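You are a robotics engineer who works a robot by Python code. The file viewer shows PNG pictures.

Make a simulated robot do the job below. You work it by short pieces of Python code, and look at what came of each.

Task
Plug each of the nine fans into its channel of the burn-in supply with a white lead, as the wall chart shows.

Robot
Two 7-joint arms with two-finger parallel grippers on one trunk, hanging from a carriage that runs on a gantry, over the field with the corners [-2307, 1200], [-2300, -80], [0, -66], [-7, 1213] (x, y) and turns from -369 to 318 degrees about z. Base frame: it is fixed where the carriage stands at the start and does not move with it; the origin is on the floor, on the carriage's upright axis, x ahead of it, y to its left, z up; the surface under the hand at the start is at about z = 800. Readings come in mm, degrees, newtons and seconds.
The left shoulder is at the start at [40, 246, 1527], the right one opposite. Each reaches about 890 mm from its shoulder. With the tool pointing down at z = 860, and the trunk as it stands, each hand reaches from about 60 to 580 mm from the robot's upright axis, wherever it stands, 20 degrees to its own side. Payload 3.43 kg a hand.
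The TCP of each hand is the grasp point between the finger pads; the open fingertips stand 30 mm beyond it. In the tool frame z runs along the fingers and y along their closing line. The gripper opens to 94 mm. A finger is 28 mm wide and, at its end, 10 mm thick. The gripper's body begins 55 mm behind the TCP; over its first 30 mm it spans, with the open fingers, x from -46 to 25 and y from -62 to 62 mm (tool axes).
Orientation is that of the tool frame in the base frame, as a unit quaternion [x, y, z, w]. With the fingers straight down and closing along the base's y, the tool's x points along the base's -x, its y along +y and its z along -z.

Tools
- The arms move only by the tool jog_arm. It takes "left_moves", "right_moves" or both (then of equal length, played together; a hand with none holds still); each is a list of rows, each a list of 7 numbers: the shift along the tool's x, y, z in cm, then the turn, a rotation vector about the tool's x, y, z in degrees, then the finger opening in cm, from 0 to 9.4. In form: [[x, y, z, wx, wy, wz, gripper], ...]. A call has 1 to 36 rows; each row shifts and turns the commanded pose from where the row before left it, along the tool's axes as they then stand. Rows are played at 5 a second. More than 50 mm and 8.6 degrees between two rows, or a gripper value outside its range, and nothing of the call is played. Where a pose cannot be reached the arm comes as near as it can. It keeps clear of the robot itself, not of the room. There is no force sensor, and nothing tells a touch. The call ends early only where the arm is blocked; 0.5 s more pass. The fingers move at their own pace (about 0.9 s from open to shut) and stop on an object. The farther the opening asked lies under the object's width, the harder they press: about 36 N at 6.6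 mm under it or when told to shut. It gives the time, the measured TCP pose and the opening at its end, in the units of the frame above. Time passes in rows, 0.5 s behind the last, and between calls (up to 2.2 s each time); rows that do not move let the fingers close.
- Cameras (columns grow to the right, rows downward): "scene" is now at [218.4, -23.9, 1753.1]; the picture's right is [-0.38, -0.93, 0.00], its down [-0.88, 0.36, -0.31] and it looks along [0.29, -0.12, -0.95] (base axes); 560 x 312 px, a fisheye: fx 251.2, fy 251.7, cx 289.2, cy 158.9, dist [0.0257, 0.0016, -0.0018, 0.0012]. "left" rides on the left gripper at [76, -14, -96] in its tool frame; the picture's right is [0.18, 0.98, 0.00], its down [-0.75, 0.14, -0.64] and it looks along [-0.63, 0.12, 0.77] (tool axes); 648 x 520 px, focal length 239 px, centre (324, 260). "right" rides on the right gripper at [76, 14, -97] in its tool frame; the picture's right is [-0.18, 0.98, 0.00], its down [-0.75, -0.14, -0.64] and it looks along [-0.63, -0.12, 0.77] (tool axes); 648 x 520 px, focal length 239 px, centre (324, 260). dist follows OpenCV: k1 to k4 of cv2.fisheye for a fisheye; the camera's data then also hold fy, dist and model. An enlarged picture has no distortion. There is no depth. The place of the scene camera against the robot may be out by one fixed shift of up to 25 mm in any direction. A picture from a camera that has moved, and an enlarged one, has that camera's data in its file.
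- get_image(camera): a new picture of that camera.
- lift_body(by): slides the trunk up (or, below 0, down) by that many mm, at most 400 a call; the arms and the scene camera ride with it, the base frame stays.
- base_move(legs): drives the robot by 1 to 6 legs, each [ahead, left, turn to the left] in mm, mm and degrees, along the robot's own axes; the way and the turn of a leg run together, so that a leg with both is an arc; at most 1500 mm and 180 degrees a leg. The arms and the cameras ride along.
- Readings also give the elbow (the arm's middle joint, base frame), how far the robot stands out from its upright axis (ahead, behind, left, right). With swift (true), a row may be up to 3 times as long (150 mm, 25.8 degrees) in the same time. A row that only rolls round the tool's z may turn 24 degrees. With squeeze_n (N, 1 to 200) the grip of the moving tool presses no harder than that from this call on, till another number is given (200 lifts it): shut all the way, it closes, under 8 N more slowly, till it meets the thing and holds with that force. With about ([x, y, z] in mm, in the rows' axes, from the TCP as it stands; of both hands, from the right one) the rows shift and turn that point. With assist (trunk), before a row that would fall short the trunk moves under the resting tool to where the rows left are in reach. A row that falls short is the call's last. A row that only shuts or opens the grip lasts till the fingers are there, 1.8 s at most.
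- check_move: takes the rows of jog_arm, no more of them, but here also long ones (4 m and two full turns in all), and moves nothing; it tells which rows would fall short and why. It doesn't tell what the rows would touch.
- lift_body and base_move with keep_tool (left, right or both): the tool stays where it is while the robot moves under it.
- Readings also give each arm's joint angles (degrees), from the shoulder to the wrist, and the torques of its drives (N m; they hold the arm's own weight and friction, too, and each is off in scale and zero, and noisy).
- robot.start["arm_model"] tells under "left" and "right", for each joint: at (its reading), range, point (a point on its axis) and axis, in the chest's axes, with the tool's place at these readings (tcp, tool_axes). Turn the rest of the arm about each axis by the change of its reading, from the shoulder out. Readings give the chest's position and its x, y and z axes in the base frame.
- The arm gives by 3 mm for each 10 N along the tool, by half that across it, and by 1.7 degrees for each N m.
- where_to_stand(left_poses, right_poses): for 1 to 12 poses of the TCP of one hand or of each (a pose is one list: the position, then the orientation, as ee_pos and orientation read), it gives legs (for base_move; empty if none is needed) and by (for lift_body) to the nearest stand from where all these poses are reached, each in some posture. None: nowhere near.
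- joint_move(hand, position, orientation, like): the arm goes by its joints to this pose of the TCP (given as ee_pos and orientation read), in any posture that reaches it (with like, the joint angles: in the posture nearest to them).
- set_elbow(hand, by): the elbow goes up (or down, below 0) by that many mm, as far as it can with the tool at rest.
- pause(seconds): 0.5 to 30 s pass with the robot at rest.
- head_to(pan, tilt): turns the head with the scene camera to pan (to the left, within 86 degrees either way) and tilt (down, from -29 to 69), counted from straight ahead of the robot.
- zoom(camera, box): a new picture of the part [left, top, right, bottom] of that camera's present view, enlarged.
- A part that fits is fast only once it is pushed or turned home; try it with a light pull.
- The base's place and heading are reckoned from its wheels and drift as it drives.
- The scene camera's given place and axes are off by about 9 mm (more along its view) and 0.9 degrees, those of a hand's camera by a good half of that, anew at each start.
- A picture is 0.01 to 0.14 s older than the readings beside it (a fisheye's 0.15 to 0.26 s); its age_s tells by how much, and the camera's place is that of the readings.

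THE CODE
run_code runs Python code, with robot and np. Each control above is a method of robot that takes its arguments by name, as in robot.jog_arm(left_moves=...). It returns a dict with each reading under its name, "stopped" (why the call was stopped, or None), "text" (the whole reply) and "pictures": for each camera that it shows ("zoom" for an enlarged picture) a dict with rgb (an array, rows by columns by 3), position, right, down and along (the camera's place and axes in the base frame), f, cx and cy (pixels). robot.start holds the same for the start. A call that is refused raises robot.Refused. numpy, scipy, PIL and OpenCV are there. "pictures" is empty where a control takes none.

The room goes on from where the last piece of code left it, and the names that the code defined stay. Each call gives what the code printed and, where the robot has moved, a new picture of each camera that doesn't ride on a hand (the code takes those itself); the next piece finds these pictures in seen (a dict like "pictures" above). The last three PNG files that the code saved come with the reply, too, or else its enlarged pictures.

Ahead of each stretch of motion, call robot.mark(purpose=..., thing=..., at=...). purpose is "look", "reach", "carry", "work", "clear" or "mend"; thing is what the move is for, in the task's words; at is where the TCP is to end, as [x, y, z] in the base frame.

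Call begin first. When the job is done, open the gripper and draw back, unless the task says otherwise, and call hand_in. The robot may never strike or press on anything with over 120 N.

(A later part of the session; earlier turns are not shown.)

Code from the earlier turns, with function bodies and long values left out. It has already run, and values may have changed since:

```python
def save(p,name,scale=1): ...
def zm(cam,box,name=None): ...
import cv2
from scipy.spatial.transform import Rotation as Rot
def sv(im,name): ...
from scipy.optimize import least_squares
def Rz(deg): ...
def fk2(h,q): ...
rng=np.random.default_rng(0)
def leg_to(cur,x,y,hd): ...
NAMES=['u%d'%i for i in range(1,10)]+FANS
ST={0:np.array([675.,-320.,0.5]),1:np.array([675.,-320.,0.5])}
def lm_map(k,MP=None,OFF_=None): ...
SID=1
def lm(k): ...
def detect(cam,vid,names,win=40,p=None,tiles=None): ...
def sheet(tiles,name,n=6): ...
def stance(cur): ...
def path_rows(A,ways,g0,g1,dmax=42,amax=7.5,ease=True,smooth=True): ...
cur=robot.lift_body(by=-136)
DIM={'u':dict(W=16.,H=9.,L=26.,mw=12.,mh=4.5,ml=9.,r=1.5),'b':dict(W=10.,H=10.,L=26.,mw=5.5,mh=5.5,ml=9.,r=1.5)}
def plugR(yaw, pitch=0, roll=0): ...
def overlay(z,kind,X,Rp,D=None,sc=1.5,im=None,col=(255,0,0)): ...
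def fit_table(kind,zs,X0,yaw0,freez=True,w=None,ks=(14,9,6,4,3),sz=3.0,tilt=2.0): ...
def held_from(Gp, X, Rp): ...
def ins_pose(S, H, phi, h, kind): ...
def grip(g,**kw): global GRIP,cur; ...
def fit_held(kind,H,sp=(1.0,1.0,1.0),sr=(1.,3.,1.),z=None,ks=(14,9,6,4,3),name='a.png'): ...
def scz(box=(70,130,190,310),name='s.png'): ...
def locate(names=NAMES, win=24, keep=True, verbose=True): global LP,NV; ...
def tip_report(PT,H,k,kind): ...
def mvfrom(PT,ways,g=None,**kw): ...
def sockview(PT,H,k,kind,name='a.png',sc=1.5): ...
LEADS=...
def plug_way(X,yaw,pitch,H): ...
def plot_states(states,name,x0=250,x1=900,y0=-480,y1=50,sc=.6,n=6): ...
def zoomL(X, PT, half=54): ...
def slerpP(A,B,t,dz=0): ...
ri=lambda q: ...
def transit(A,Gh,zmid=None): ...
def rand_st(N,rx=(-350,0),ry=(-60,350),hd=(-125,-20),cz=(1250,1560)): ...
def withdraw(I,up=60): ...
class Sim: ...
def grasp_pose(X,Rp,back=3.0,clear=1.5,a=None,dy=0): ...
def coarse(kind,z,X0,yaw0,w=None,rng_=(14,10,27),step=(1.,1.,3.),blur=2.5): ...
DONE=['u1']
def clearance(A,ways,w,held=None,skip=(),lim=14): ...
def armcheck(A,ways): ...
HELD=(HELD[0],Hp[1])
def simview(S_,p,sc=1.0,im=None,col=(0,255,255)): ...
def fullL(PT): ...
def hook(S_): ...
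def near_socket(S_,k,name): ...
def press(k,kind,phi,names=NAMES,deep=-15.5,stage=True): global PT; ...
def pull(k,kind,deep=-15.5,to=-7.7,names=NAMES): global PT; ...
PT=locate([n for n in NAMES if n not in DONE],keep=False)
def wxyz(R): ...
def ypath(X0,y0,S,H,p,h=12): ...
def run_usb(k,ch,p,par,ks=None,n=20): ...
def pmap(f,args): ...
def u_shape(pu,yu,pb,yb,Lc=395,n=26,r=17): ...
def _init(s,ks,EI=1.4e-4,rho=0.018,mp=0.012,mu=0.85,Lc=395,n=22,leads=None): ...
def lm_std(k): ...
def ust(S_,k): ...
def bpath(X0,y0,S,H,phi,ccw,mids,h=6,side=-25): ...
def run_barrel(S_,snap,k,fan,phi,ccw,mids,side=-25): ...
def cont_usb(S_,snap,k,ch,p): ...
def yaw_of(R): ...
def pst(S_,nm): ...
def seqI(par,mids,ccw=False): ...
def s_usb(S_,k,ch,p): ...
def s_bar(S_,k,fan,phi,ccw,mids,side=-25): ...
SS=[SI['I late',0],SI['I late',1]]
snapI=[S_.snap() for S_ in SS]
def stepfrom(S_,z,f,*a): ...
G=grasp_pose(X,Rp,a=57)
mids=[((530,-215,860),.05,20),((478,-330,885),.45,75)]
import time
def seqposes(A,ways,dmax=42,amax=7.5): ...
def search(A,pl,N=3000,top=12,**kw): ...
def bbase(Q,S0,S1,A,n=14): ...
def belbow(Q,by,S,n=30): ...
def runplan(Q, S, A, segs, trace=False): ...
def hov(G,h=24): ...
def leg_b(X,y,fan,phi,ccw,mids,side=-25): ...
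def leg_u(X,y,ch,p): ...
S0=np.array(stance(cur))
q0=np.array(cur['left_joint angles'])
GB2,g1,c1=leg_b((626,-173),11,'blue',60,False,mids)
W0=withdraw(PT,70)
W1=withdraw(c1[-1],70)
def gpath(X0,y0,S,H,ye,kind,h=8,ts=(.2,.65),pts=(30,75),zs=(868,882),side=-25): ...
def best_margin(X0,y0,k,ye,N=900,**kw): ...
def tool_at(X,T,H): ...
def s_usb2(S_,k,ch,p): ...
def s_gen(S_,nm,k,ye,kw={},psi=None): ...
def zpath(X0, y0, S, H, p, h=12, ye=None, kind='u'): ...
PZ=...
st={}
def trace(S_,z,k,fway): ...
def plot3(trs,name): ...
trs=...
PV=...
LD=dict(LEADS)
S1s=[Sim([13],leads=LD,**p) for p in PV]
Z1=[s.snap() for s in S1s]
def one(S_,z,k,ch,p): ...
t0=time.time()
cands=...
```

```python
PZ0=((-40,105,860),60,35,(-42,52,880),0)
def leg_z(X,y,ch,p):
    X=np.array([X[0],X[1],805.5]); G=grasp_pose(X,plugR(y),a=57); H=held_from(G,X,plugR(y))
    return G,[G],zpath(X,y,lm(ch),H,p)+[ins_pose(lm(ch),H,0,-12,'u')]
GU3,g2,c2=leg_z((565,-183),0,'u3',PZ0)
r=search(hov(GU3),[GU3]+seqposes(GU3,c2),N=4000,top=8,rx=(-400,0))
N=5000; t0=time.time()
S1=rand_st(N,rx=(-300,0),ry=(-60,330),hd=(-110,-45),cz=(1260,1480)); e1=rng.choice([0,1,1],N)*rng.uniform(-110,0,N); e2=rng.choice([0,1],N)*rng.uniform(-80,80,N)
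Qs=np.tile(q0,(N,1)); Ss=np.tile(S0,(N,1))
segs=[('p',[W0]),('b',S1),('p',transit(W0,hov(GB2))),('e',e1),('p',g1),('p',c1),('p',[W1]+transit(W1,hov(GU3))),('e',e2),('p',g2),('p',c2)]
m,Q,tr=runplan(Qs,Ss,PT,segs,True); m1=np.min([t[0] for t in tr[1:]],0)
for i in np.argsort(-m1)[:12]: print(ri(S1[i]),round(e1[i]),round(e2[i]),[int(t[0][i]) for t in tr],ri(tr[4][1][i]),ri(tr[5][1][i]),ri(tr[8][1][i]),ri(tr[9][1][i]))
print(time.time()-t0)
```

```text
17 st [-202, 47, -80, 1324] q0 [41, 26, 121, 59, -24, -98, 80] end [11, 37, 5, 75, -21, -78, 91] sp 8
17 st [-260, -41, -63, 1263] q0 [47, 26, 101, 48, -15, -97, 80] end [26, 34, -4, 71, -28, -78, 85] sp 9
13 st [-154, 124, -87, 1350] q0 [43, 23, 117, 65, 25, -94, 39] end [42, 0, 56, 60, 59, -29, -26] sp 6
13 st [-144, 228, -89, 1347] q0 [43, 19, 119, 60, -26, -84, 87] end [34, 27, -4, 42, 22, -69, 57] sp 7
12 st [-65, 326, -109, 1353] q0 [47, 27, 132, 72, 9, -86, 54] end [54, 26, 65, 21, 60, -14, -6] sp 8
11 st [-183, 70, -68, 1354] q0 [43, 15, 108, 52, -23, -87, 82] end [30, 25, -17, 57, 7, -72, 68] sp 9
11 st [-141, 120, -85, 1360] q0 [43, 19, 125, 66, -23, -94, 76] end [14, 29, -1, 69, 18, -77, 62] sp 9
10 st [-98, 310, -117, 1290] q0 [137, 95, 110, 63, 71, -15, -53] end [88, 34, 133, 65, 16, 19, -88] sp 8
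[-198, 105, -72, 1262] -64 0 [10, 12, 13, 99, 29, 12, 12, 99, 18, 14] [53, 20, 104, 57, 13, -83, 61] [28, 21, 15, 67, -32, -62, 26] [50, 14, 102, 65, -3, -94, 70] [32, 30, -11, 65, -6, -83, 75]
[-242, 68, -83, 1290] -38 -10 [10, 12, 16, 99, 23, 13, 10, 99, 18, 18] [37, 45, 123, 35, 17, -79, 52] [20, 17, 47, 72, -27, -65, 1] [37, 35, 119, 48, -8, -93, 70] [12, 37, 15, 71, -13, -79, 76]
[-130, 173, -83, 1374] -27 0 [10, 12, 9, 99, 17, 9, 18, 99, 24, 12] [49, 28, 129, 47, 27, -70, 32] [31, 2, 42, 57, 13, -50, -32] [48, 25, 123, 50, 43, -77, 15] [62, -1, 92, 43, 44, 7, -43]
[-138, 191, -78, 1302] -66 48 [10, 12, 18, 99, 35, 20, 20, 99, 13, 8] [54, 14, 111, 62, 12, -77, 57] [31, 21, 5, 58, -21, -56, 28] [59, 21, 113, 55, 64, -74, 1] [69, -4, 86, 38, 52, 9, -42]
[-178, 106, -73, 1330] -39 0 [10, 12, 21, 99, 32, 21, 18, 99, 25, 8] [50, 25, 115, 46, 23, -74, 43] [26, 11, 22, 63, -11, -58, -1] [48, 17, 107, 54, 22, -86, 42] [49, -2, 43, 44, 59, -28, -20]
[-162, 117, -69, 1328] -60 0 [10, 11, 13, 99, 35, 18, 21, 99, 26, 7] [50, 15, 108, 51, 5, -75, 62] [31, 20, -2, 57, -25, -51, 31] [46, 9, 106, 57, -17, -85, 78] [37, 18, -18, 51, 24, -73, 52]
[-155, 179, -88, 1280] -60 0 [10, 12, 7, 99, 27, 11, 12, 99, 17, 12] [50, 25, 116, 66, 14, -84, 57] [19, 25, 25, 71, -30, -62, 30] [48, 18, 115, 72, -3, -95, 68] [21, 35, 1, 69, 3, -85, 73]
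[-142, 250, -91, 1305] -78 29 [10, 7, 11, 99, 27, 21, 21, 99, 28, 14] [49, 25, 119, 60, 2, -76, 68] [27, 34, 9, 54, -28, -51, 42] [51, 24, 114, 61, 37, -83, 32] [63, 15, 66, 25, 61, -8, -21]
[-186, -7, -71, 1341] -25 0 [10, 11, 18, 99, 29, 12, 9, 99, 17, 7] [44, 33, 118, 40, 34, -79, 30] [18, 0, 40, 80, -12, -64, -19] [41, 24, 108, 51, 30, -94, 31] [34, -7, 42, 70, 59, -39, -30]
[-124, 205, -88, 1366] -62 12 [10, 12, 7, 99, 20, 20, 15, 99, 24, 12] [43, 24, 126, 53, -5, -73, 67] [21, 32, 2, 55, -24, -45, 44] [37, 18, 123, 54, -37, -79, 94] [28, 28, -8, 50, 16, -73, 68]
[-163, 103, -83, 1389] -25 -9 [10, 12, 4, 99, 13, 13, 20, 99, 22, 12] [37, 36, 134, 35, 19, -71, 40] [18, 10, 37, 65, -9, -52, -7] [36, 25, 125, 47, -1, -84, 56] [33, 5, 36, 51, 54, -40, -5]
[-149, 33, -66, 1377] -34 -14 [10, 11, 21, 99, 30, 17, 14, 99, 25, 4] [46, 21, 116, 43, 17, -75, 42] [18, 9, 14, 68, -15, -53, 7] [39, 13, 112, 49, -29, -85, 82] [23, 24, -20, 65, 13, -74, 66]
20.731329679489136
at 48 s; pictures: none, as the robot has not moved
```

```python
def cem(build,lo,hi,N=900,it=5,elite=40,cost=None,show=3,cap=22):
    lo,hi=np.array(lo,float),np.array(hi,float); Xs=rng.uniform(lo,hi,(N*2,len(lo))); best=None
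    for k in range(it):
        m,Q,tr=build(Xs); mm=np.array([t[0] for t in tr]); sc=np.minimum(m,cap)+.05*np.minimum(mm,30).mean(0)-(cost(Xs) if cost else 0); o=np.argsort(-sc)[:elite]
        if k==it-1: break
        E=Xs[o]; Xs=np.clip(E[rng.integers(0,elite,N)]+rng.normal(size=(N,len(lo)))*(hi-lo)*.09*.65**k,lo,hi); Xs[:elite]=E
    for i in o[:show]: print(ri(Xs[i]),[int(min(t[0][i],99)) for t in tr],'end',ri(Q[i]))
    return Xs[o[0]],[t[1][o[0]] for t in tr]
def midpose(A,B,f,z): M=slerpP(A,B,f); return (np.r_[M[0][:2],z],M[1])
def approach(A,Gh): return [(Gh[0]+[0,0,32]+(A[0]-Gh[0])*[.12,.12,0],slerpP(A,Gh,.88)[1]),Gh]
t0=time.time()
for f in (.3,.55):
  for zr in ((1391,1392),(1270,1450)):
    M0=midpose(W0,hov(GB2),f,935)
    def build(Xs):
        n=len(Xs); return runplan(np.tile(q0,(n,1)),np.tile(S0,(n,1)),PT,[('p',[W0,M0]),('b',Xs[:,:4]),('e',Xs[:,4]),('p',approach(M0,hov(GB2))+g1),('p',c1),('p',[W1]+transit(W1,hov(GU3))+g2),('p',c2)],True)
    print(f,zr); xb,qs=cem(build,[-280,-60,-105,zr[0],-120],[0,300,-50,zr[1],40],N=500,it=4,show=2)
print(time.time()-t0)
```

```text
0.3 (1391, 1392)
[-155, 152, -80, 1392, -49] [9, 13, 99, 19, 19, 24, 12] end [53, 6, 58, 25, 52, -12, -14]
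[-158, 134, -76, 1392, -46] [9, 13, 99, 22, 21, 21, 10] end [56, 3, 68, 24, 50, -3, -22]
0.3 (1270, 1450)
[-153, 196, -82, 1327, -52] [9, 13, 99, 27, 22, 22, 13] end [61, 7, 64, 25, 58, -7, -22]
[-158, 185, -83, 1321, -52] [9, 13, 99, 27, 21, 20, 14] end [58, 4, 60, 36, 59, -14, -24]
0.55 (1391, 1392)
[-141, 156, -82, 1392, -66] [9, 18, 99, 20, 20, 27, 11] end [28, 23, -7, 48, 23, -67, 58]
[-167, 110, -78, 1391, -59] [9, 18, 99, 20, 20, 23, 9] end [33, 10, 16, 44, 48, -50, 15]
0.55 (1270, 1450)
[-199, 148, -78, 1320, -66] [9, 18, 99, 33, 23, 22, 19] end [36, 32, -15, 49, -10, -73, 85]
[-176, 169, -81, 1330, -67] [9, 18, 99, 29, 23, 22, 17] end [32, 31, -11, 51, 0, -74, 77]
57.240156412124634
at 48 s; pictures: none, as the robot has not moved
```

```python
M0=midpose(W0,hov(GB2),.55,935); print(ri(M0[0]),ri(xb), [ri(q) for q in qs])
robot.mark(purpose='clear',thing='pink fan, let go of the round plug and draw back',at=M0[0].round(1).tolist())
ok=mvfrom(PT,[W0,M0],g=2.3)
PT=locate([n for n in NAMES if n not in DONE],keep=False); print(PT[0],M0[0]); save(LP,'l0.png',1.6)
```

```text
[627, -232, 935] [-199, 148, -78, 1320, -66] [[46, -7, 79, 82, 64, -86, -42], [62, 34, 84, 27, 41, -65, -16], [47, 30, 75, 39, -17, -75, 44], [46, 28, 113, 40, 2, -72, 67], [30, 28, 5, 52, -29, -48, 33], [41, 22, 110, 46, -27, -81, 90], [36, 32, -15, 49, -10, -73, 85]]
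t 52.0 stop None read [627.2, -231.3, 934.6] grip 23.8 q [45, -7, 78, 83, 62, -86, -40] chest 1391.4
seen ['u2', 'u3', 'white', 'yellow'] view corr [ 0.22  0.92  0.32 -0.01 -0.03 -0.01] max res 0.4
[ 627.71 -231.42  935.12] [ 626.75 -231.99  935.  ]
at 52 s; pictures: scene, l0.png
```

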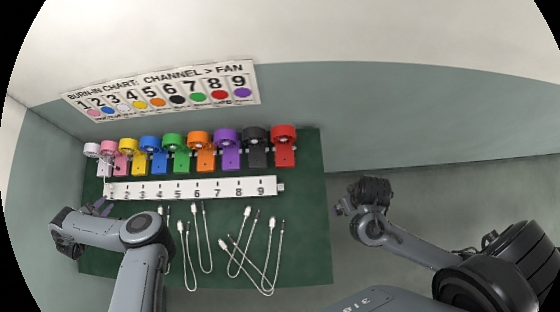

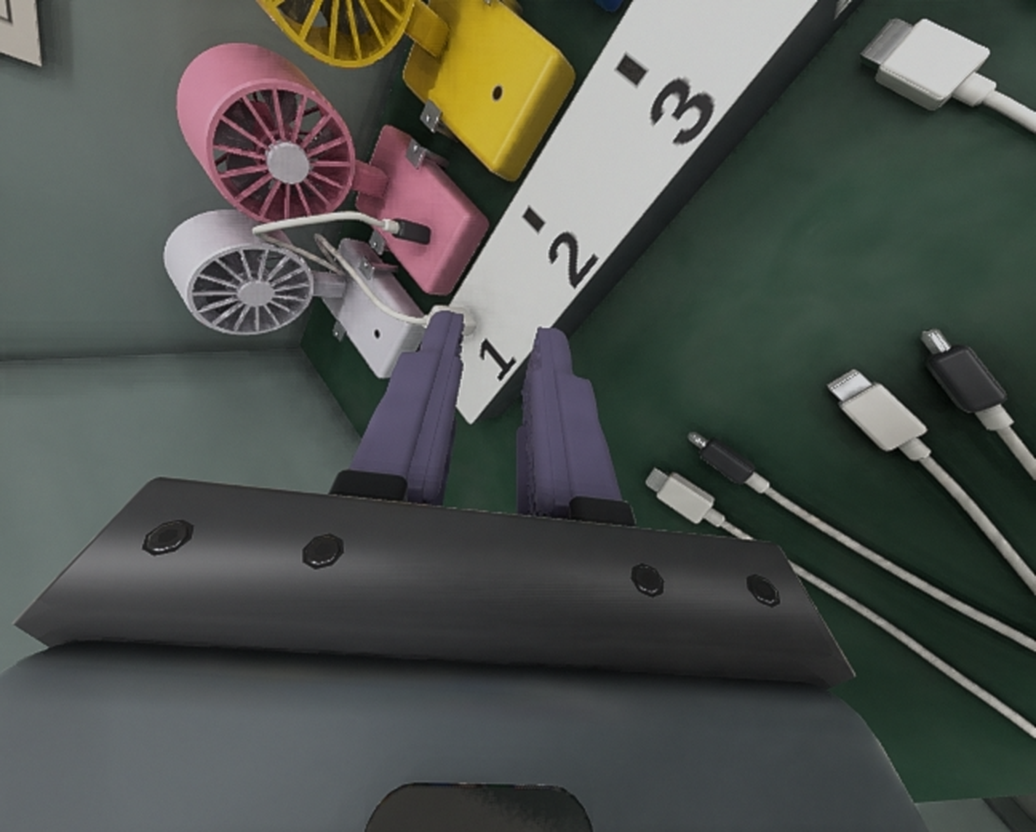

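```python
def now(n=1): return np.tile(np.array(cur['left_joint angles']),(n,1)),np.tile(np.array(stance(cur)),(n,1))
Q_,S_=now(); Sa=np.array([[-199,148,-78,S_[0,3]]]); Sb=np.array([[-199,148,-78,1320.]])
rest=[('p',approach(M0,hov(GB2))+g1),('p',c1),('p',[W1]+transit(W1,hov(GU3))+g2),('p',c2)]
for e in (-55,-66,-75):
    m,Q,tr=runplan(Q_,S_,M0,[('b',Sa),('b',Sb),('e',np.array([e]))]+rest,True); print(e,[(int(t[0][0]),ri(t[1][0])) for t in tr])
print(leg_to(cur,-199,145,-78))
```

```text
-55 [(-21, [51, 38, 84, 14, 10, -60, 12]), (12, [51, 28, 77, 41, 8, -77, 19]), (-1, [46, 30, 75, 39, -20, -75, 47]), (33, [45, 28, 113, 41, -1, -72, 71]), (23, [30, 30, 2, 52, -31, -47, 37]), (19, [37, 24, 109, 42, -39, -78, 103]), (6, [38, 35, -19, 48, -22, -71, 97])]
-66 [(-21, [51, 38, 84, 14, 10, -60, 12]), (12, [51, 28, 77, 41, 8, -77, 19]), (-1, [46, 30, 75, 39, -20, -75, 47]), (33, [45, 28, 113, 41, -1, -72, 71]), (23, [30, 30, 2, 52, -31, -47, 37]), (19, [37, 24, 109, 42, -39, -78, 103]), (6, [38, 35, -19, 48, -22, -71, 97])]
-75 [(-21, [51, 38, 84, 14, 10, -60, 12]), (12, [51, 28, 77, 41, 8, -77, 19]), (-1, [46, 30, 75, 39, -20, -75, 47]), (33, [45, 28, 113, 41, -1, -72, 71]), (23, [30, 30, 2, 52, -31, -47, 37]), (19, [37, 24, 109, 42, -39, -78, 103]), (6, [38, 35, -19, 48, -22, -71, 97])]
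[-136.35403522826448, -160.28864982977623, -7.299999999999997]
at 52 s; pictures: none, as the robot has not moved
```

```python
def rtrack(q,dP):
    q=np.array(q,float); p0,t0_=fk2('right',q)[:2]
    for i in range(20):
        for _ in range(2):
            p,t,pts,ax=fk2('right',q); e=np.r_[(p0+np.array(dP)*(i+1)/20-p)/300,Rot.from_matrix(t0_@t.T).as_rotvec()]; J=np.r_[np.cross(ax,p-pts).T/300,ax.T]
            q=q+np.degrees(J.T@np.linalg.solve(J@J.T+1e-6*np.eye(6),e))
    return q
print(ri(rtrack(cur['right_joint angles'],[0,0,72])),[j['range'] for j in robot.start['arm_model']['right']['joints']] if 'joints' in robot.start['arm_model']['right'] else robot.start['arm_model']['right'].keys())
Sa=S_.copy(); Sa[0,3]=1320
for e in (-50,-60,-66,-75):
    m,Q,tr=runplan(Q_,S_,M0,[('b',Sa),('b',Sb),('e',np.array([e]))]+rest,True); print(e,[(int(t[0][0]),ri(t[1][0])) for t in tr])
z=zm('scene',[290,150,410,270],'s.png')
```

```text
[-20, 40, -39, 139, 62, -107, -9] dict_keys(['at', 'range', 'point', 'axis', 'slides', 'tcp', 'tool_axes'])
-50 [(12, [33, -3, 54, 91, 72, -102, -27]), (12, [61, 33, 83, 29, 40, -67, -15]), (99, [51, 28, 77, 41, 4, -77, 23]), (29, [49, 32, 117, 38, 20, -70, 47]), (28, [31, 14, 27, 55, -8, -56, -5]), (21, [48, 25, 110, 47, 25, -82, 41]), (12, [56, 7, 47, 30, 57, -23, -17])]
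-60 [(12, [33, -3, 54, 91, 72, -102, -27]), (12, [61, 33, 83, 29, 40, -67, -15]), (99, [47, 29, 75, 40, -15, -76, 43]), (33, [46, 29, 114, 41, 3, -72, 66]), (23, [29, 28, 7, 52, -28, -49, 31]), (21, [42, 22, 111, 48, -22, -82, 85]), (19, [35, 31, -13, 50, -4, -73, 78])]
-66 [(12, [33, -3, 54, 91, 72, -102, -27]), (12, [61, 33, 83, 29, 40, -67, -15]), (99, [46, 30, 75, 39, -19, -75, 46]), (33, [45, 28, 113, 41, 0, -72, 69]), (23, [30, 30, 4, 52, -30, -47, 36]), (22, [39, 23, 110, 44, -35, -80, 98]), (12, [37, 34, -17, 49, -18, -72, 93])]
-75 [(12, [33, -3, 54, 91, 72, -102, -27]), (12, [61, 33, 83, 29, 40, -67, -15]), (-1, [46, 30, 75, 39, -19, -75, 46]), (33, [45, 28, 113, 41, 0, -72, 69]), (23, [30, 30, 4, 52, -30, -47, 36]), (22, [39, 23, 110, 44, -35, -80, 98]), (12, [37, 34, -17, 49, -18, -72, 93])]
at 52 s; pictures: s.png
```

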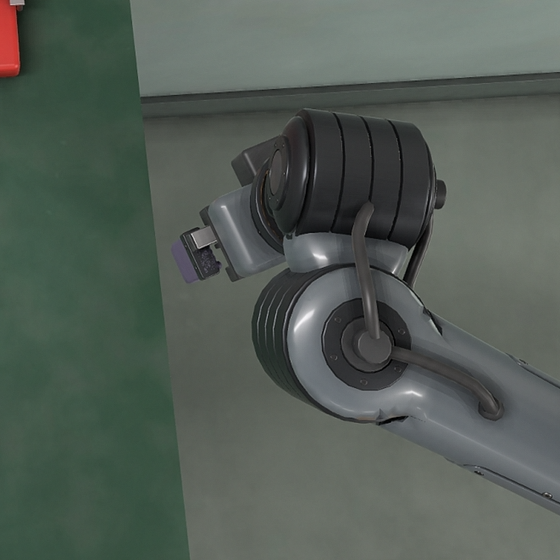

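```python
Sa=S_.copy(); Sa[0,3]=1341
def build(Xs):
    n=len(Xs); Q_,S_=now(n); return runplan(Q_,S_,M0,[('b',np.tile(Sa,(n,1))),('b',np.c_[Xs[:,:3],np.full(n,1341.)]),('e',Xs[:,3])]+rest,True)
def build2(Xs):
    m,Q,tr=build(Xs); tr[0]=(tr[0][0]+8,tr[0][1]); tr[1]=(tr[1][0]+8,tr[1][1]); return np.min([t[0] for t in tr],0),Q,tr
xb,qs=cem(build2,[-240,0,-95,-90],[-100,240,-60,-30],N=400,it=4,show=4); print([ri(q) for q in qs])
```

```text
[-183, 218, -88, -60] [21, 22, 99, 24, 24, 29, 22] end [38, 35, -13, 37, -7, -67, 85]
[-182, 221, -89, -63] [21, 22, 99, 23, 23, 29, 23] end [37, 35, -11, 38, -6, -68, 84]
[-187, 218, -87, -59] [21, 22, 99, 24, 22, 29, 22] end [39, 33, -11, 35, 0, -67, 77]
[-183, 216, -89, -64] [21, 22, 99, 22, 22, 28, 23] end [36, 35, -9, 40, -4, -68, 82]
[[36, -5, 60, 89, 71, -98, -32], [57, 41, 92, 25, 36, -61, -11], [42, 36, 81, 34, -17, -70, 46], [40, 34, 123, 36, -1, -67, 69], [31, 33, 6, 42, -25, -43, 34], [34, 28, 116, 40, -32, -74, 96], [38, 35, -13, 37, -7, -67, 85]]
at 52 s; pictures: none, as the robot has not moved
```

```python
robot.mark(purpose='reach',thing='round plug of the second white lead',at=GB2[0].round(1).tolist())
def show(): print('t',cur['time'],cur['stopped'],'tcp',cur['left_ee_pos'],'q',ri(cur['left_joint angles']),'st',np.round(stance(cur),1),'right',cur['right_ee_pos'],'elbow',cur['left_elbow'])
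cur=robot.lift_body(by=-50,keep_tool='left'); show()
cur=robot.base_move(legs=[leg_to(cur,-183,215,-88)],keep_tool='left'); show()
print(cur['text'][:300])
```

```text
t 53.3 None tcp [627.0, -230.8, 933.6] q [36, -5, 60, 88, 74, -98, -34] st [  -7.3   61.4  -70.8 1339.2] right [-157.0, -222.0, 844.3] elbow [307.9, -95.9, 1076.0]
t 58.7 None tcp [627.5, -231.1, 933.4] q [57, 41, 93, 26, 37, -61, -12] st [-181.8  220.7  -88.2 1338.4] right [-409.8, -4.4, 844.7] elbow [316.0, -0.2, 1209.0]
time: 58.7
left_ee_pos: [627.5, -231.1, 933.4]
left_orientation: [-0.198, 0.911, -0.354, -0.068]
left_grip_width: 23.8
left_joint angles: [57.0, 40.8, 92.8, 25.9, 36.7, -61.4, -12.5]
left_joint torques: [16.05, 10.1, -4.81, 2.21, -1.42, -0.32, -0.12]
left_elbow: [316.0, -0.2, 1209.0]
right_ee_pos: [
at 59 s; pictures: scene
```

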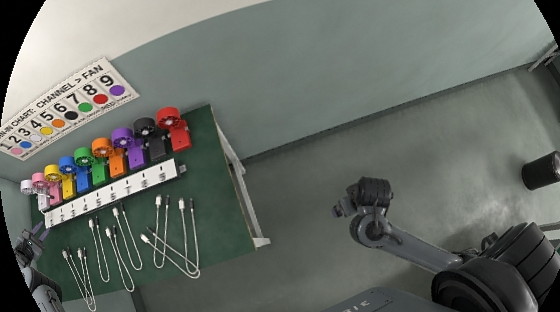

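```python
Q_,S_=now(5); es=np.array([-45,-52,-57,-60,-64.])
m,Q,tr=runplan(Q_,S_,M0,[('e',es)]+rest,True)
for i in range(5): print(es[i],[int(t[0][i]) for t in tr],ri(tr[0][1][i]))
```

```text
-45.0 [99, 18, 1, 19, -9] [48, 34, 84, 37, 7, -72, 21]
-52.0 [99, 20, 14, 25, -23] [45, 34, 84, 38, -1, -72, 29]
-57.0 [99, 22, 22, 25, 9] [43, 35, 83, 37, -10, -72, 38]
-60.0 [99, 24, 24, 28, 22] [42, 36, 82, 36, -16, -71, 45]
-64.0 [99, 24, 24, 28, 22] [42, 36, 82, 36, -16, -71, 45]
at 59 s; pictures: none, as the robot has not moved
```

```python
cur=robot.set_elbow(hand='left',by=-62); show()
def free(k=None): return [n for n in NAMES if n not in DONE and n!=k]
def reregister(names=None,win=50,new=True):
    global SID
    if new: ST[SID+1]=ST[SID].copy(); SID+=1
    for w_ in (win,24):
        g=detect('left','r',names or free(),win=w_); ks=list(g); Y=np.array([lm(k)+g[k][2] for k in ks]); Mm=np.array([lm_map(k) for k in ks]); s0=ST[SID].copy()
        f=lambda s:np.r_[((Mm@Rz(s[2]).T+[s[0],s[1],0]-Y)[:,:2]).ravel()/.5,(s[2]-s0[2])/.6]
        r=least_squares(f,s0,loss='soft_l1'); ST[SID]=r.x; print(ks,'ST',r.x.round(2),'res',(r.fun[:-1]*.5).round(1))
reregister()
PT=locate(free(),keep=False); print(PT[0],cur['left_ee_pos'])
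```

```text
t 60.1 None tcp [627.4, -230.8, 933.3] q [43, 35, 82, 37, -11, -72, 39] st [-181.8  221.   -88.2 1338.9] right [-409.7, -4.0, 844.8] elbow [290.8, 13.9, 1152.9]
['u2', 'u3', 'white', 'yellow'] ST [ 672.02 -317.99    0.35] res [-0.  -0.1  0.1 -0.  -0.2  0.   0.1  0.1]
['u2', 'u3', 'white', 'yellow'] ST [ 672.02 -317.99    0.36] res [-0.  -0.1  0.1  0.  -0.2  0.   0.1  0. ]
seen ['u2', 'u3', 'white', 'yellow'] view corr [-0.   -0.24  0.26  0.02  0.    0.  ] max res 0.3
[ 627.08 -232.04  934.26] [627.4, -230.8, 933.3]
at 60 s; pictures: scene, 459_zoom.png, 460_zoom.png, 461_zoom.png
```

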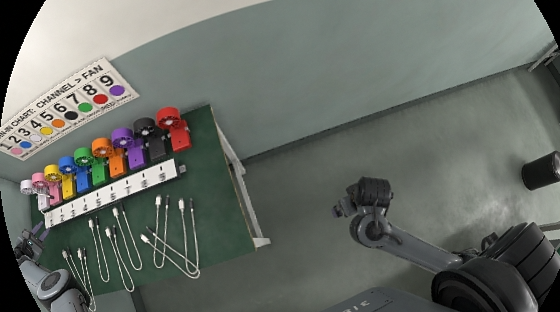

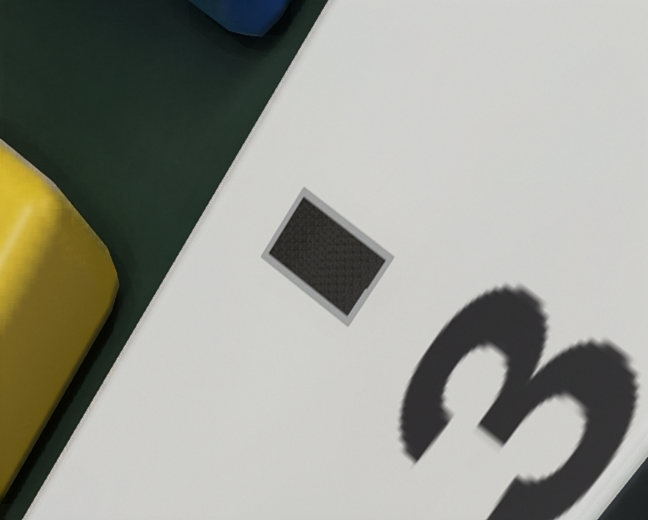

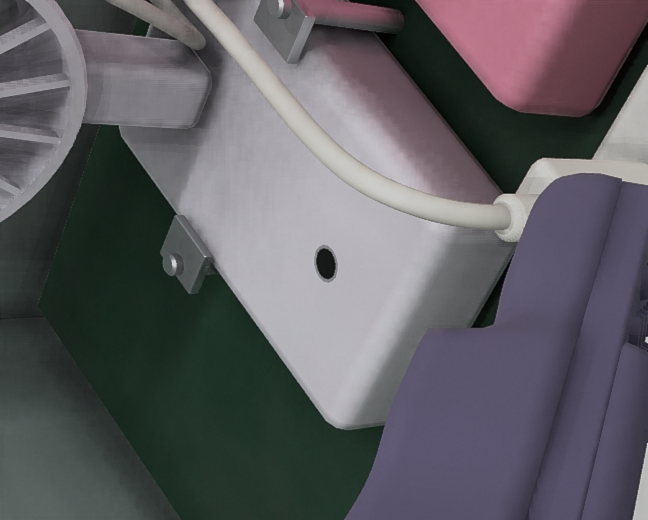

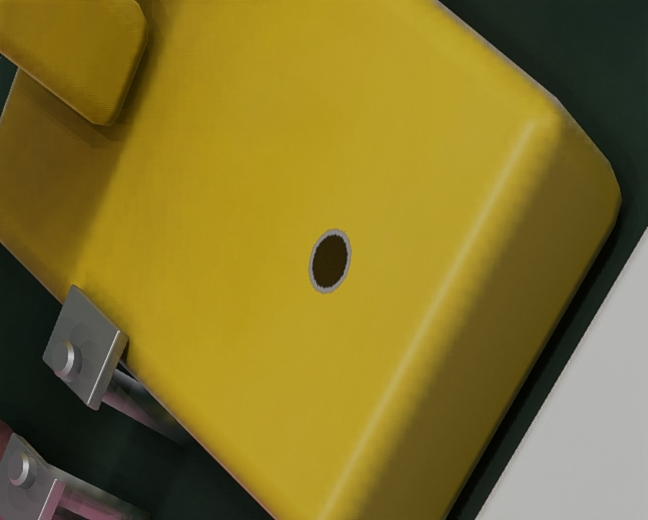

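```python
z=zoomL([624,-162,806],PT,54); Xc,yc=coarse('b',z,(626,-174),11,w=cur['left_grip_width']); X,Rp,x=fit_table('b',[z],Xc,yc,sz=.3,w=cur['left_grip_width']); sv(overlay(z,'b',X,Rp),'a.png')
zB0=z
GB2,g1,c1=leg_b(X,x[3],'blue',60,False,mids); W1=withdraw(c1[-1],70)
w=approach(PT,hov(GB2,22)); print(clearance(PT,w,23))
Q_,S_=now(); m,Q,tr=runplan(Q_,S_,PT,[('p',w+g1),('p',c1),('p',[W1]+transit(W1,hov(GU3))+g2),('p',c2)],True); print([(int(t[0][0]),ri(t[1][0])) for t in tr])
```

```text
b plug [ 625.68 -174.76  806.     12.75    0.42    1.33] table 799.93 med 0.05 n 134
{}
[(22, [43, 34, 124, 40, 6, -67, 62]), (22, [31, 29, 15, 43, -19, -46, 23]), (26, [41, 27, 118, 47, -8, -79, 71]), (9, [46, 23, 9, 25, 39, -54, 31])]
at 60 s; pictures: a.png
```

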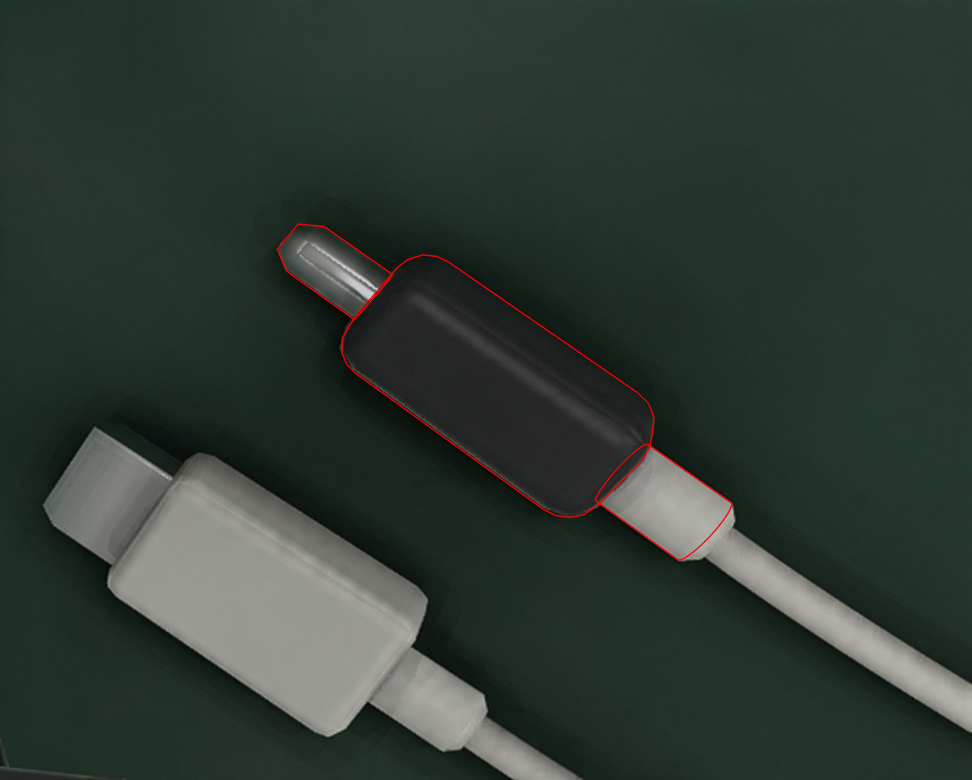

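```python
robot.mark(purpose='reach',thing='round plug of the second white lead',at=GB2[0].round(1).tolist())
ok=mvfrom(PT,w,g=2.3)
PT=locate(free(),keep=False); print(PT[0]-w[-1][0])
z=zoomL(X-Rp[:,0]*10,PT,54); X2,Rp2,x2=fit_table('b',[z],X,x[3],sz=.3,w=cur['left_grip_width']); X3,Rp3,x3=fit_table('b',[z,zB0],X,x[3],sz=2); sv(overlay(z,'b',X2,Rp2),'a.png'); save(LP,'l0.png',1.5)
```

```text
t 63.0 stop None read [617.3, -138.9, 852.3] grip 23.8 q [47, 31, 122, 47, 8, -71, 61] chest 1338.8
seen ['u2', 'u3', 'u4', 'u5', 'yellow', 'blue', 'green'] view corr [ 1.29 -0.27  1.68 -0.04  0.02  0.03] max res 0.7
[-0.74 -0.14  0.21]
b plug [ 625.73 -174.45  805.96   12.46    0.59   -0.42] table 799.89 med 0.02 n 140
b plug [ 625.82 -174.68  805.51   12.61    0.16    0.99] table 799.44 med 0.07 n 275
at 63 s; pictures: scene, a.png, l0.png
```

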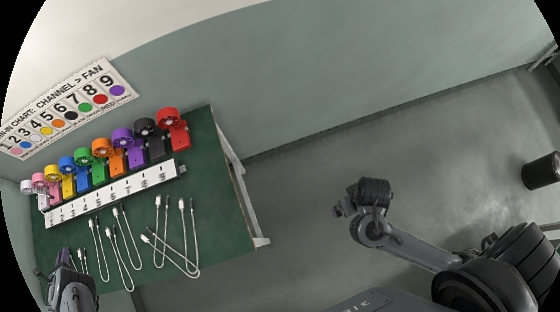

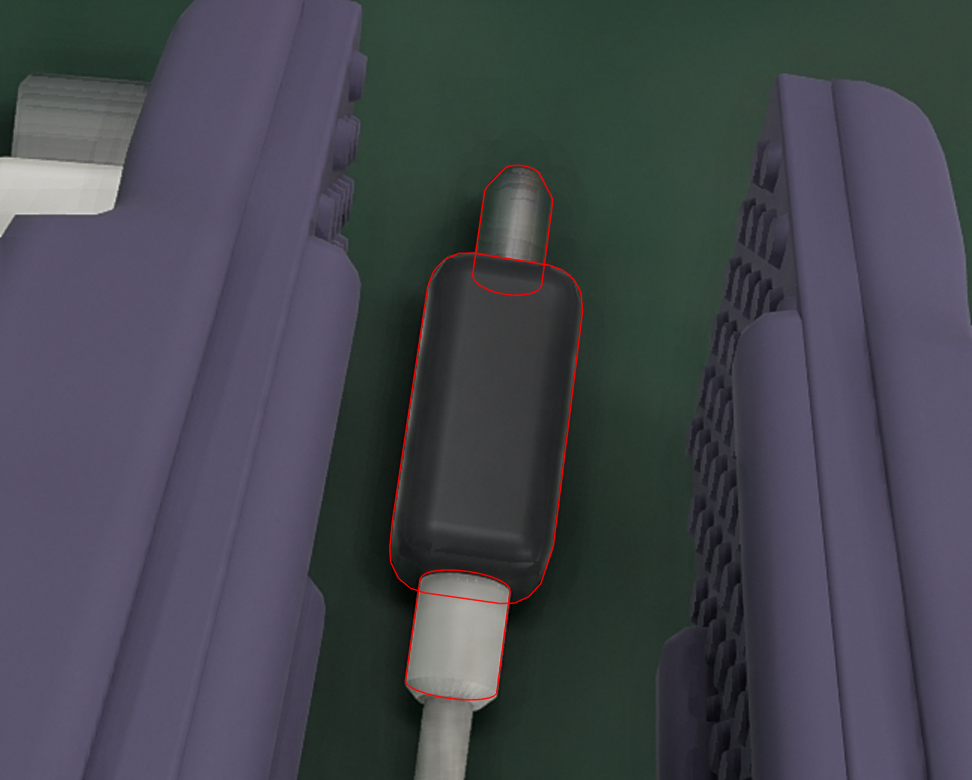

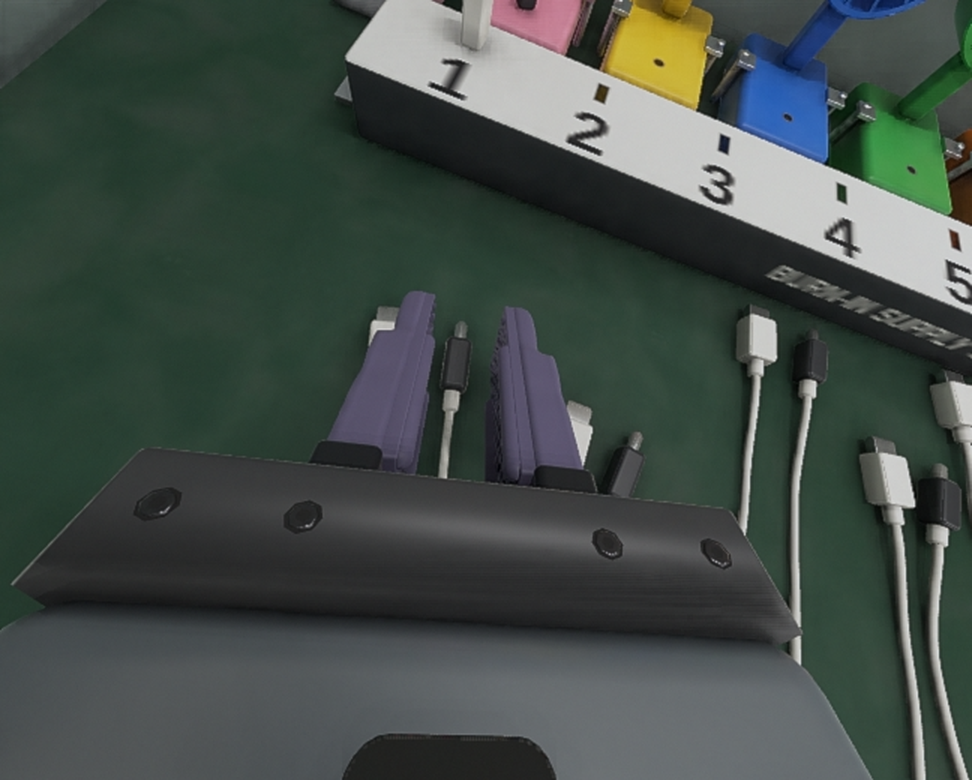

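```python
def take(kind,X,Rp,**kw):
    global PT,HELD,G
    G=grasp_pose(X,Rp,a=57,**kw)
    if not mvfrom(PT,[G],dmax=12,ease=False): return
    grip(0.); PT=locate(free(),keep=False); print('off',(PT[0]-G[0]).round(2))
    HELD=fit_held(kind,held_from(G,X,Rp))
take('b',X2,plugR(x2[3]))
```

```text
t 63.8 stop None read [618.3, -137.3, 828.9] grip 23.8 q [43, 34, 125, 38, 6, -67, 61] chest 1338.8
t 64.5 grip 10.9 None
seen ['u2', 'u3', 'u4', 'blue'] view corr [ 0.9  -1.52  1.64  0.01  0.01  0.08] max res 0.9
off [ 0.22  0.16 -0.55]
held shift(d,w,u) [-0.03  0.1   0.89] turn [-0.75  0.28 -0.21] sd [0.23 0.04 0.39 1.03 0.42 0.27] med 0.27 n 60 X [ 0.22 -0.05 42.46] tilt 57.3
at 65 s; pictures: scene, a.png
```

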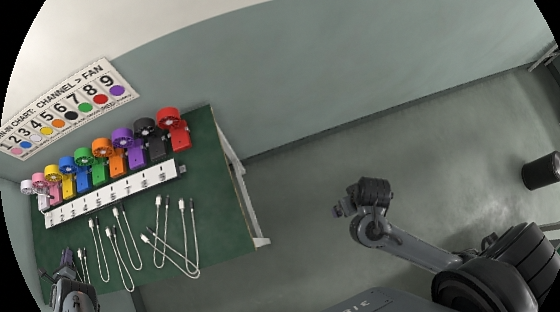

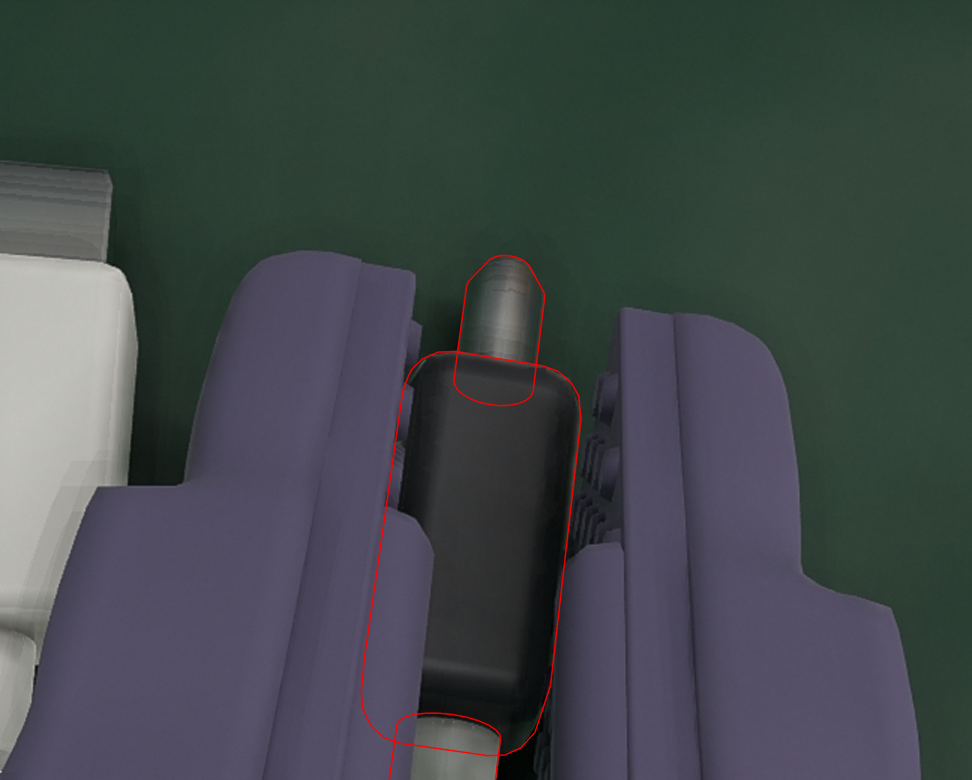

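```python
Xh=PT[0]+PT[1]@HELD[0]; w=bpath(Xh,x2[3],lm('blue'),HELD,60,False,mids,h=6)
print(armcheck(PT,w),clearance(PT,w,11,HELD),len(path_rows(PT,w,0,0)[0]))
robot.mark(purpose='carry',thing='round plug of the second lead to the blue fan',at=w[-1][0].round(1).tolist())
ok=mvfrom(PT,w)
if ok:
    PT=locate(free(),keep=False); H2=fit_held('b',HELD,sp=(.5,.5,.5),name=None); e=tip_report(PT,HELD,'blue','b'); tip_report(PT,H2,'blue','b'); sockview(PT,HELD,'blue','b'); save(LP,'l0.png',1.5); scz((20,140,160,312))
```

```text
margin 22 step 6 end [30, 28, 19, 47, -21, -50, 21] {('finger', 'bench'): (11.0, 0.0), ('plug', 'bench'): (10.4, 0.0), ('plug', 'fan'): (6.4, 0.99)} 30
t 71.0 stop None read [469.6, -370.5, 877.8] grip 10.9 q [30, 30, 17, 47, -23, -50, 24] chest 1338.4
seen ['u2', 'u3', 'u4', 'white', 'yellow', 'blue', 'green'] view corr [-0.69  1.07  1.82 -0.    0.05  0.02] max res 0.6
held shift(d,w,u) [ 0.36  0.08 -0.63] turn [-1.2  -1.58  0.12] sd [0.25 0.04 0.42 0.95 0.46 0.27] med 0.52 n 59 X [-0.11 -0.12 43.11] tilt 55.7
tip - socket [-0.46 -0.05  6.67] axis [-0.6  0.1] yaw of width -59.9
tip - socket [-0.37 -0.42  6.31] axis [-1.5  1.4] yaw of width -58.7
at 71 s; pictures: scene, a.png, l0.png, s.png
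```

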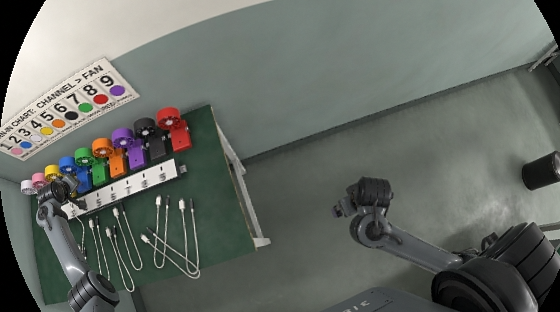

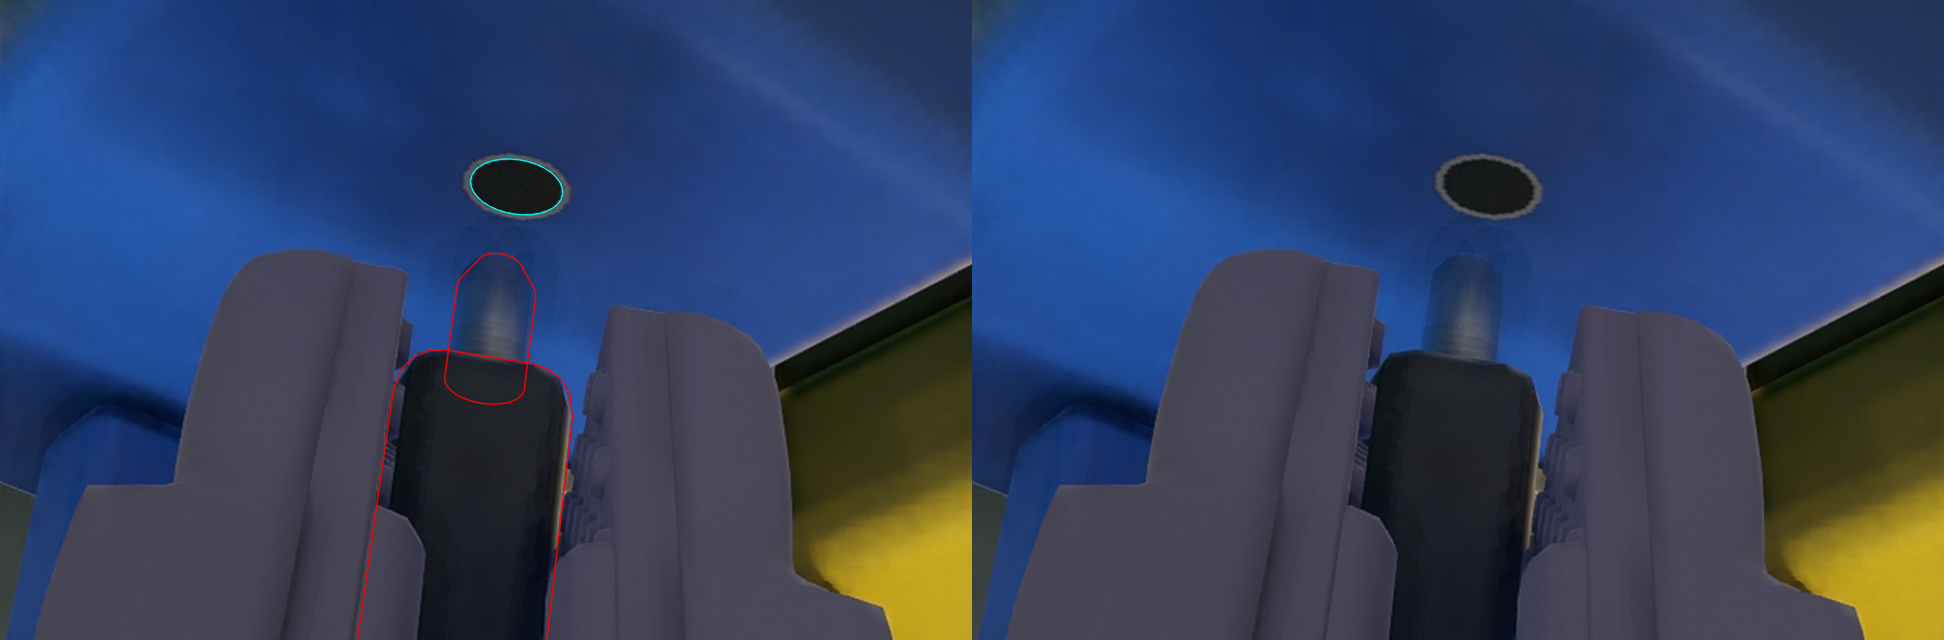

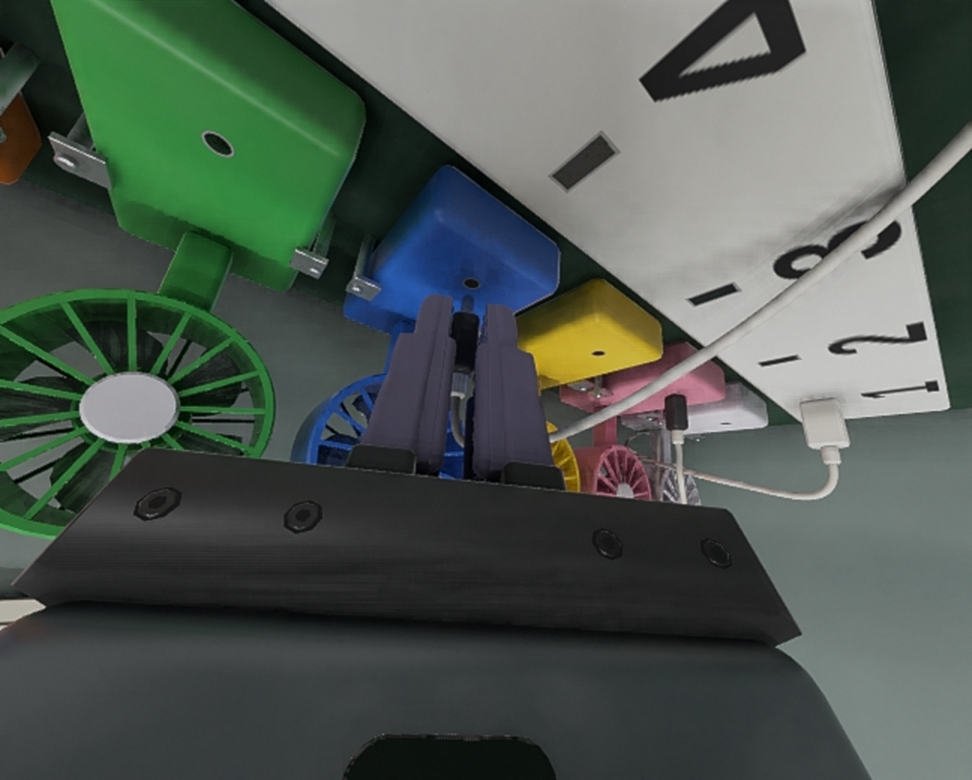

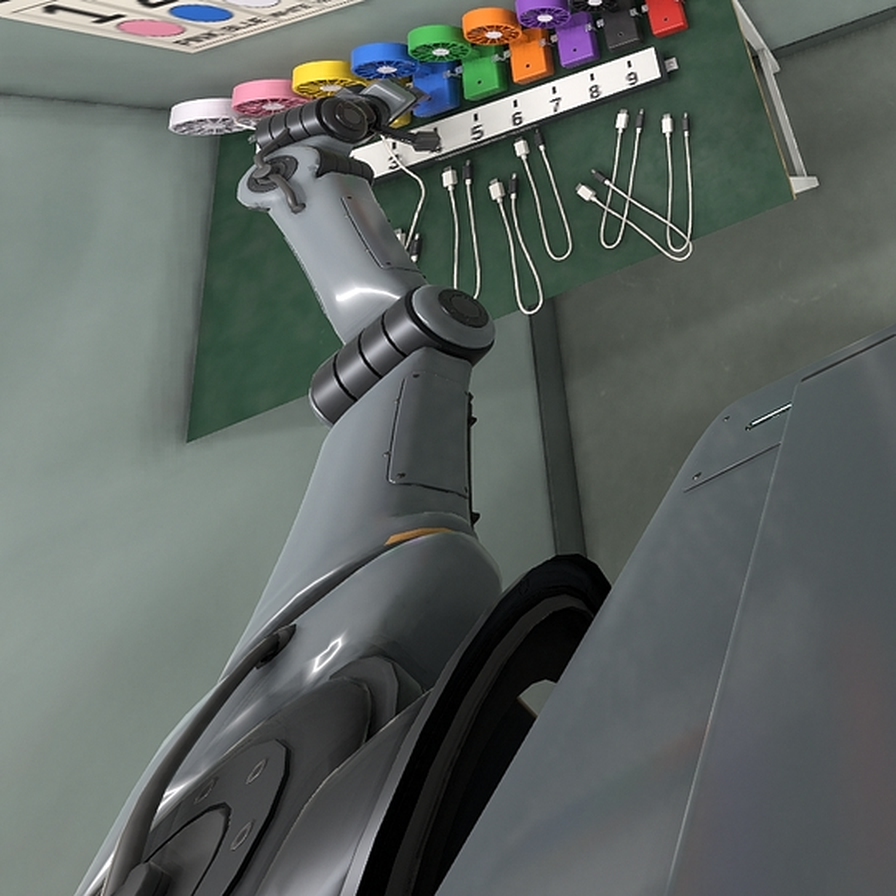

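```python
HELD=((HELD[0]*2+H2[0])/3,HELD[1]); e=press('blue','b',60,stage=False)
```

```text
t 72.3 stop None read [470.9, -370.5, 861.2] grip 10.9 q [30, 30, 16, 44, -21, -46, 23] chest 1338.6
[13.96, 9.89, 2.56, 3.31, 1.19, 0.74, -0.14]
seen ['u2', 'u3', 'u4', 'white', 'yellow', 'green'] view corr [-0.5   1.46  1.32  0.02  0.01  0.12] max res 0.5
tip - socket [ 0.2  -0.09 -9.43] axis [ 0.2 -0.4] yaw of width -60.5
at 72 s; pictures: scene, a.png
```

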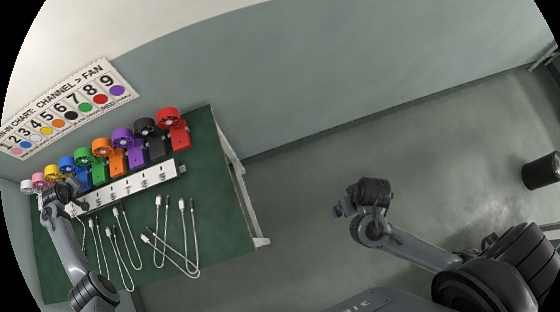

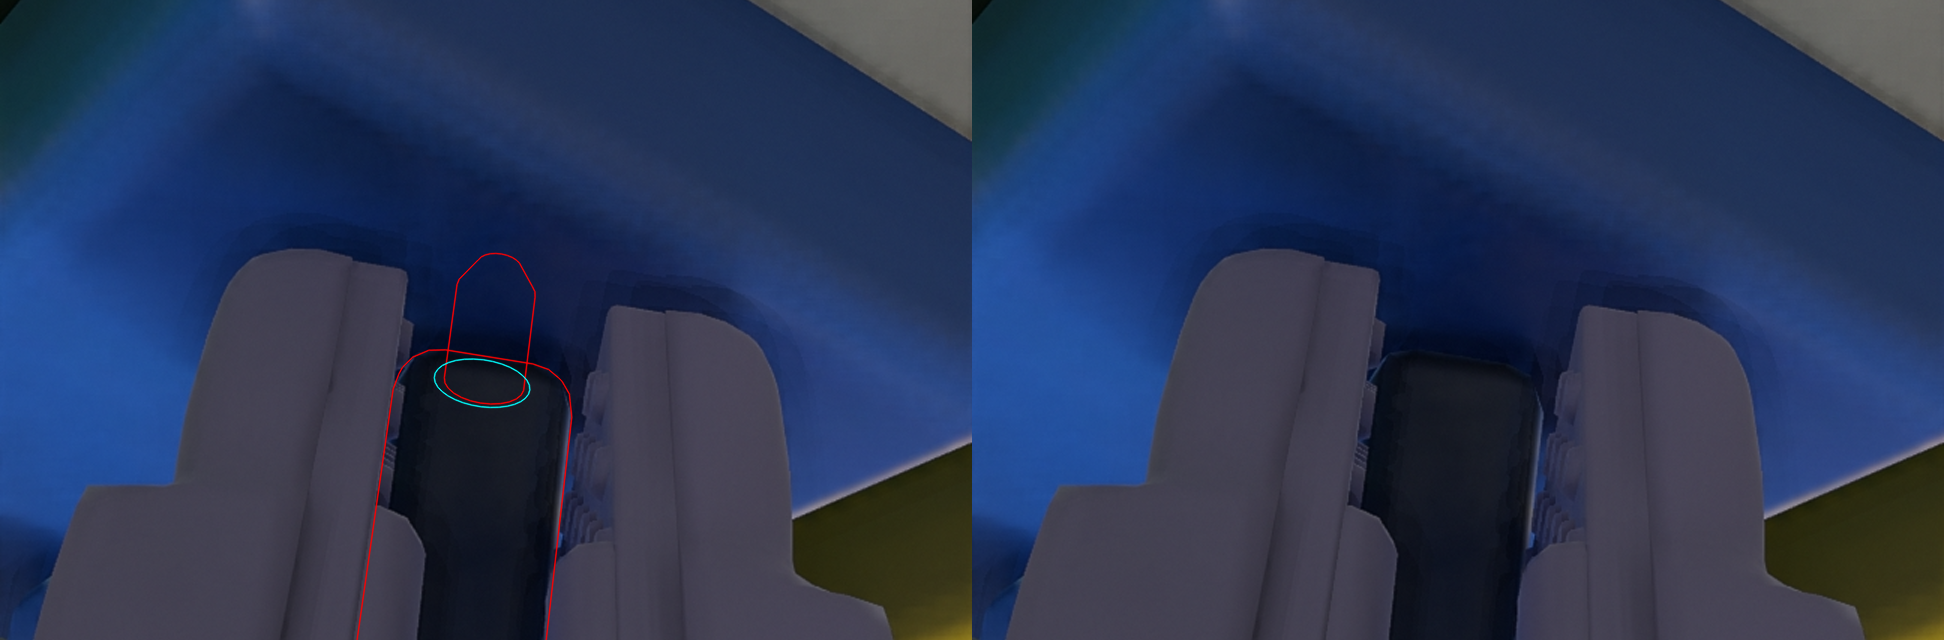

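```python
e=pull('blue','b'); print(cur['left_joint torques'])
```

```text
t 72.9 stop None read [470.8, -370.8, 861.3] grip 10.9 torq [20.15, 13.7, 4.29, 6.05, 0.73, 0.99, -0.2]
seen ['u2', 'u3', 'u4', 'white', 'yellow', 'green'] view corr [-0.36  0.43  1.47 -0.07 -0.05  0.07] max res 0.8
tip - socket [ 0.17 -0.03 -9.34] axis [ 0.1 -0.1] yaw of width -60.4
[20.15, 13.7, 4.29, 6.05, 0.73, 0.99, -0.2]
at 73 s; pictures: scene, 522_zoom.png, 523_zoom.png, 524_zoom.png
```

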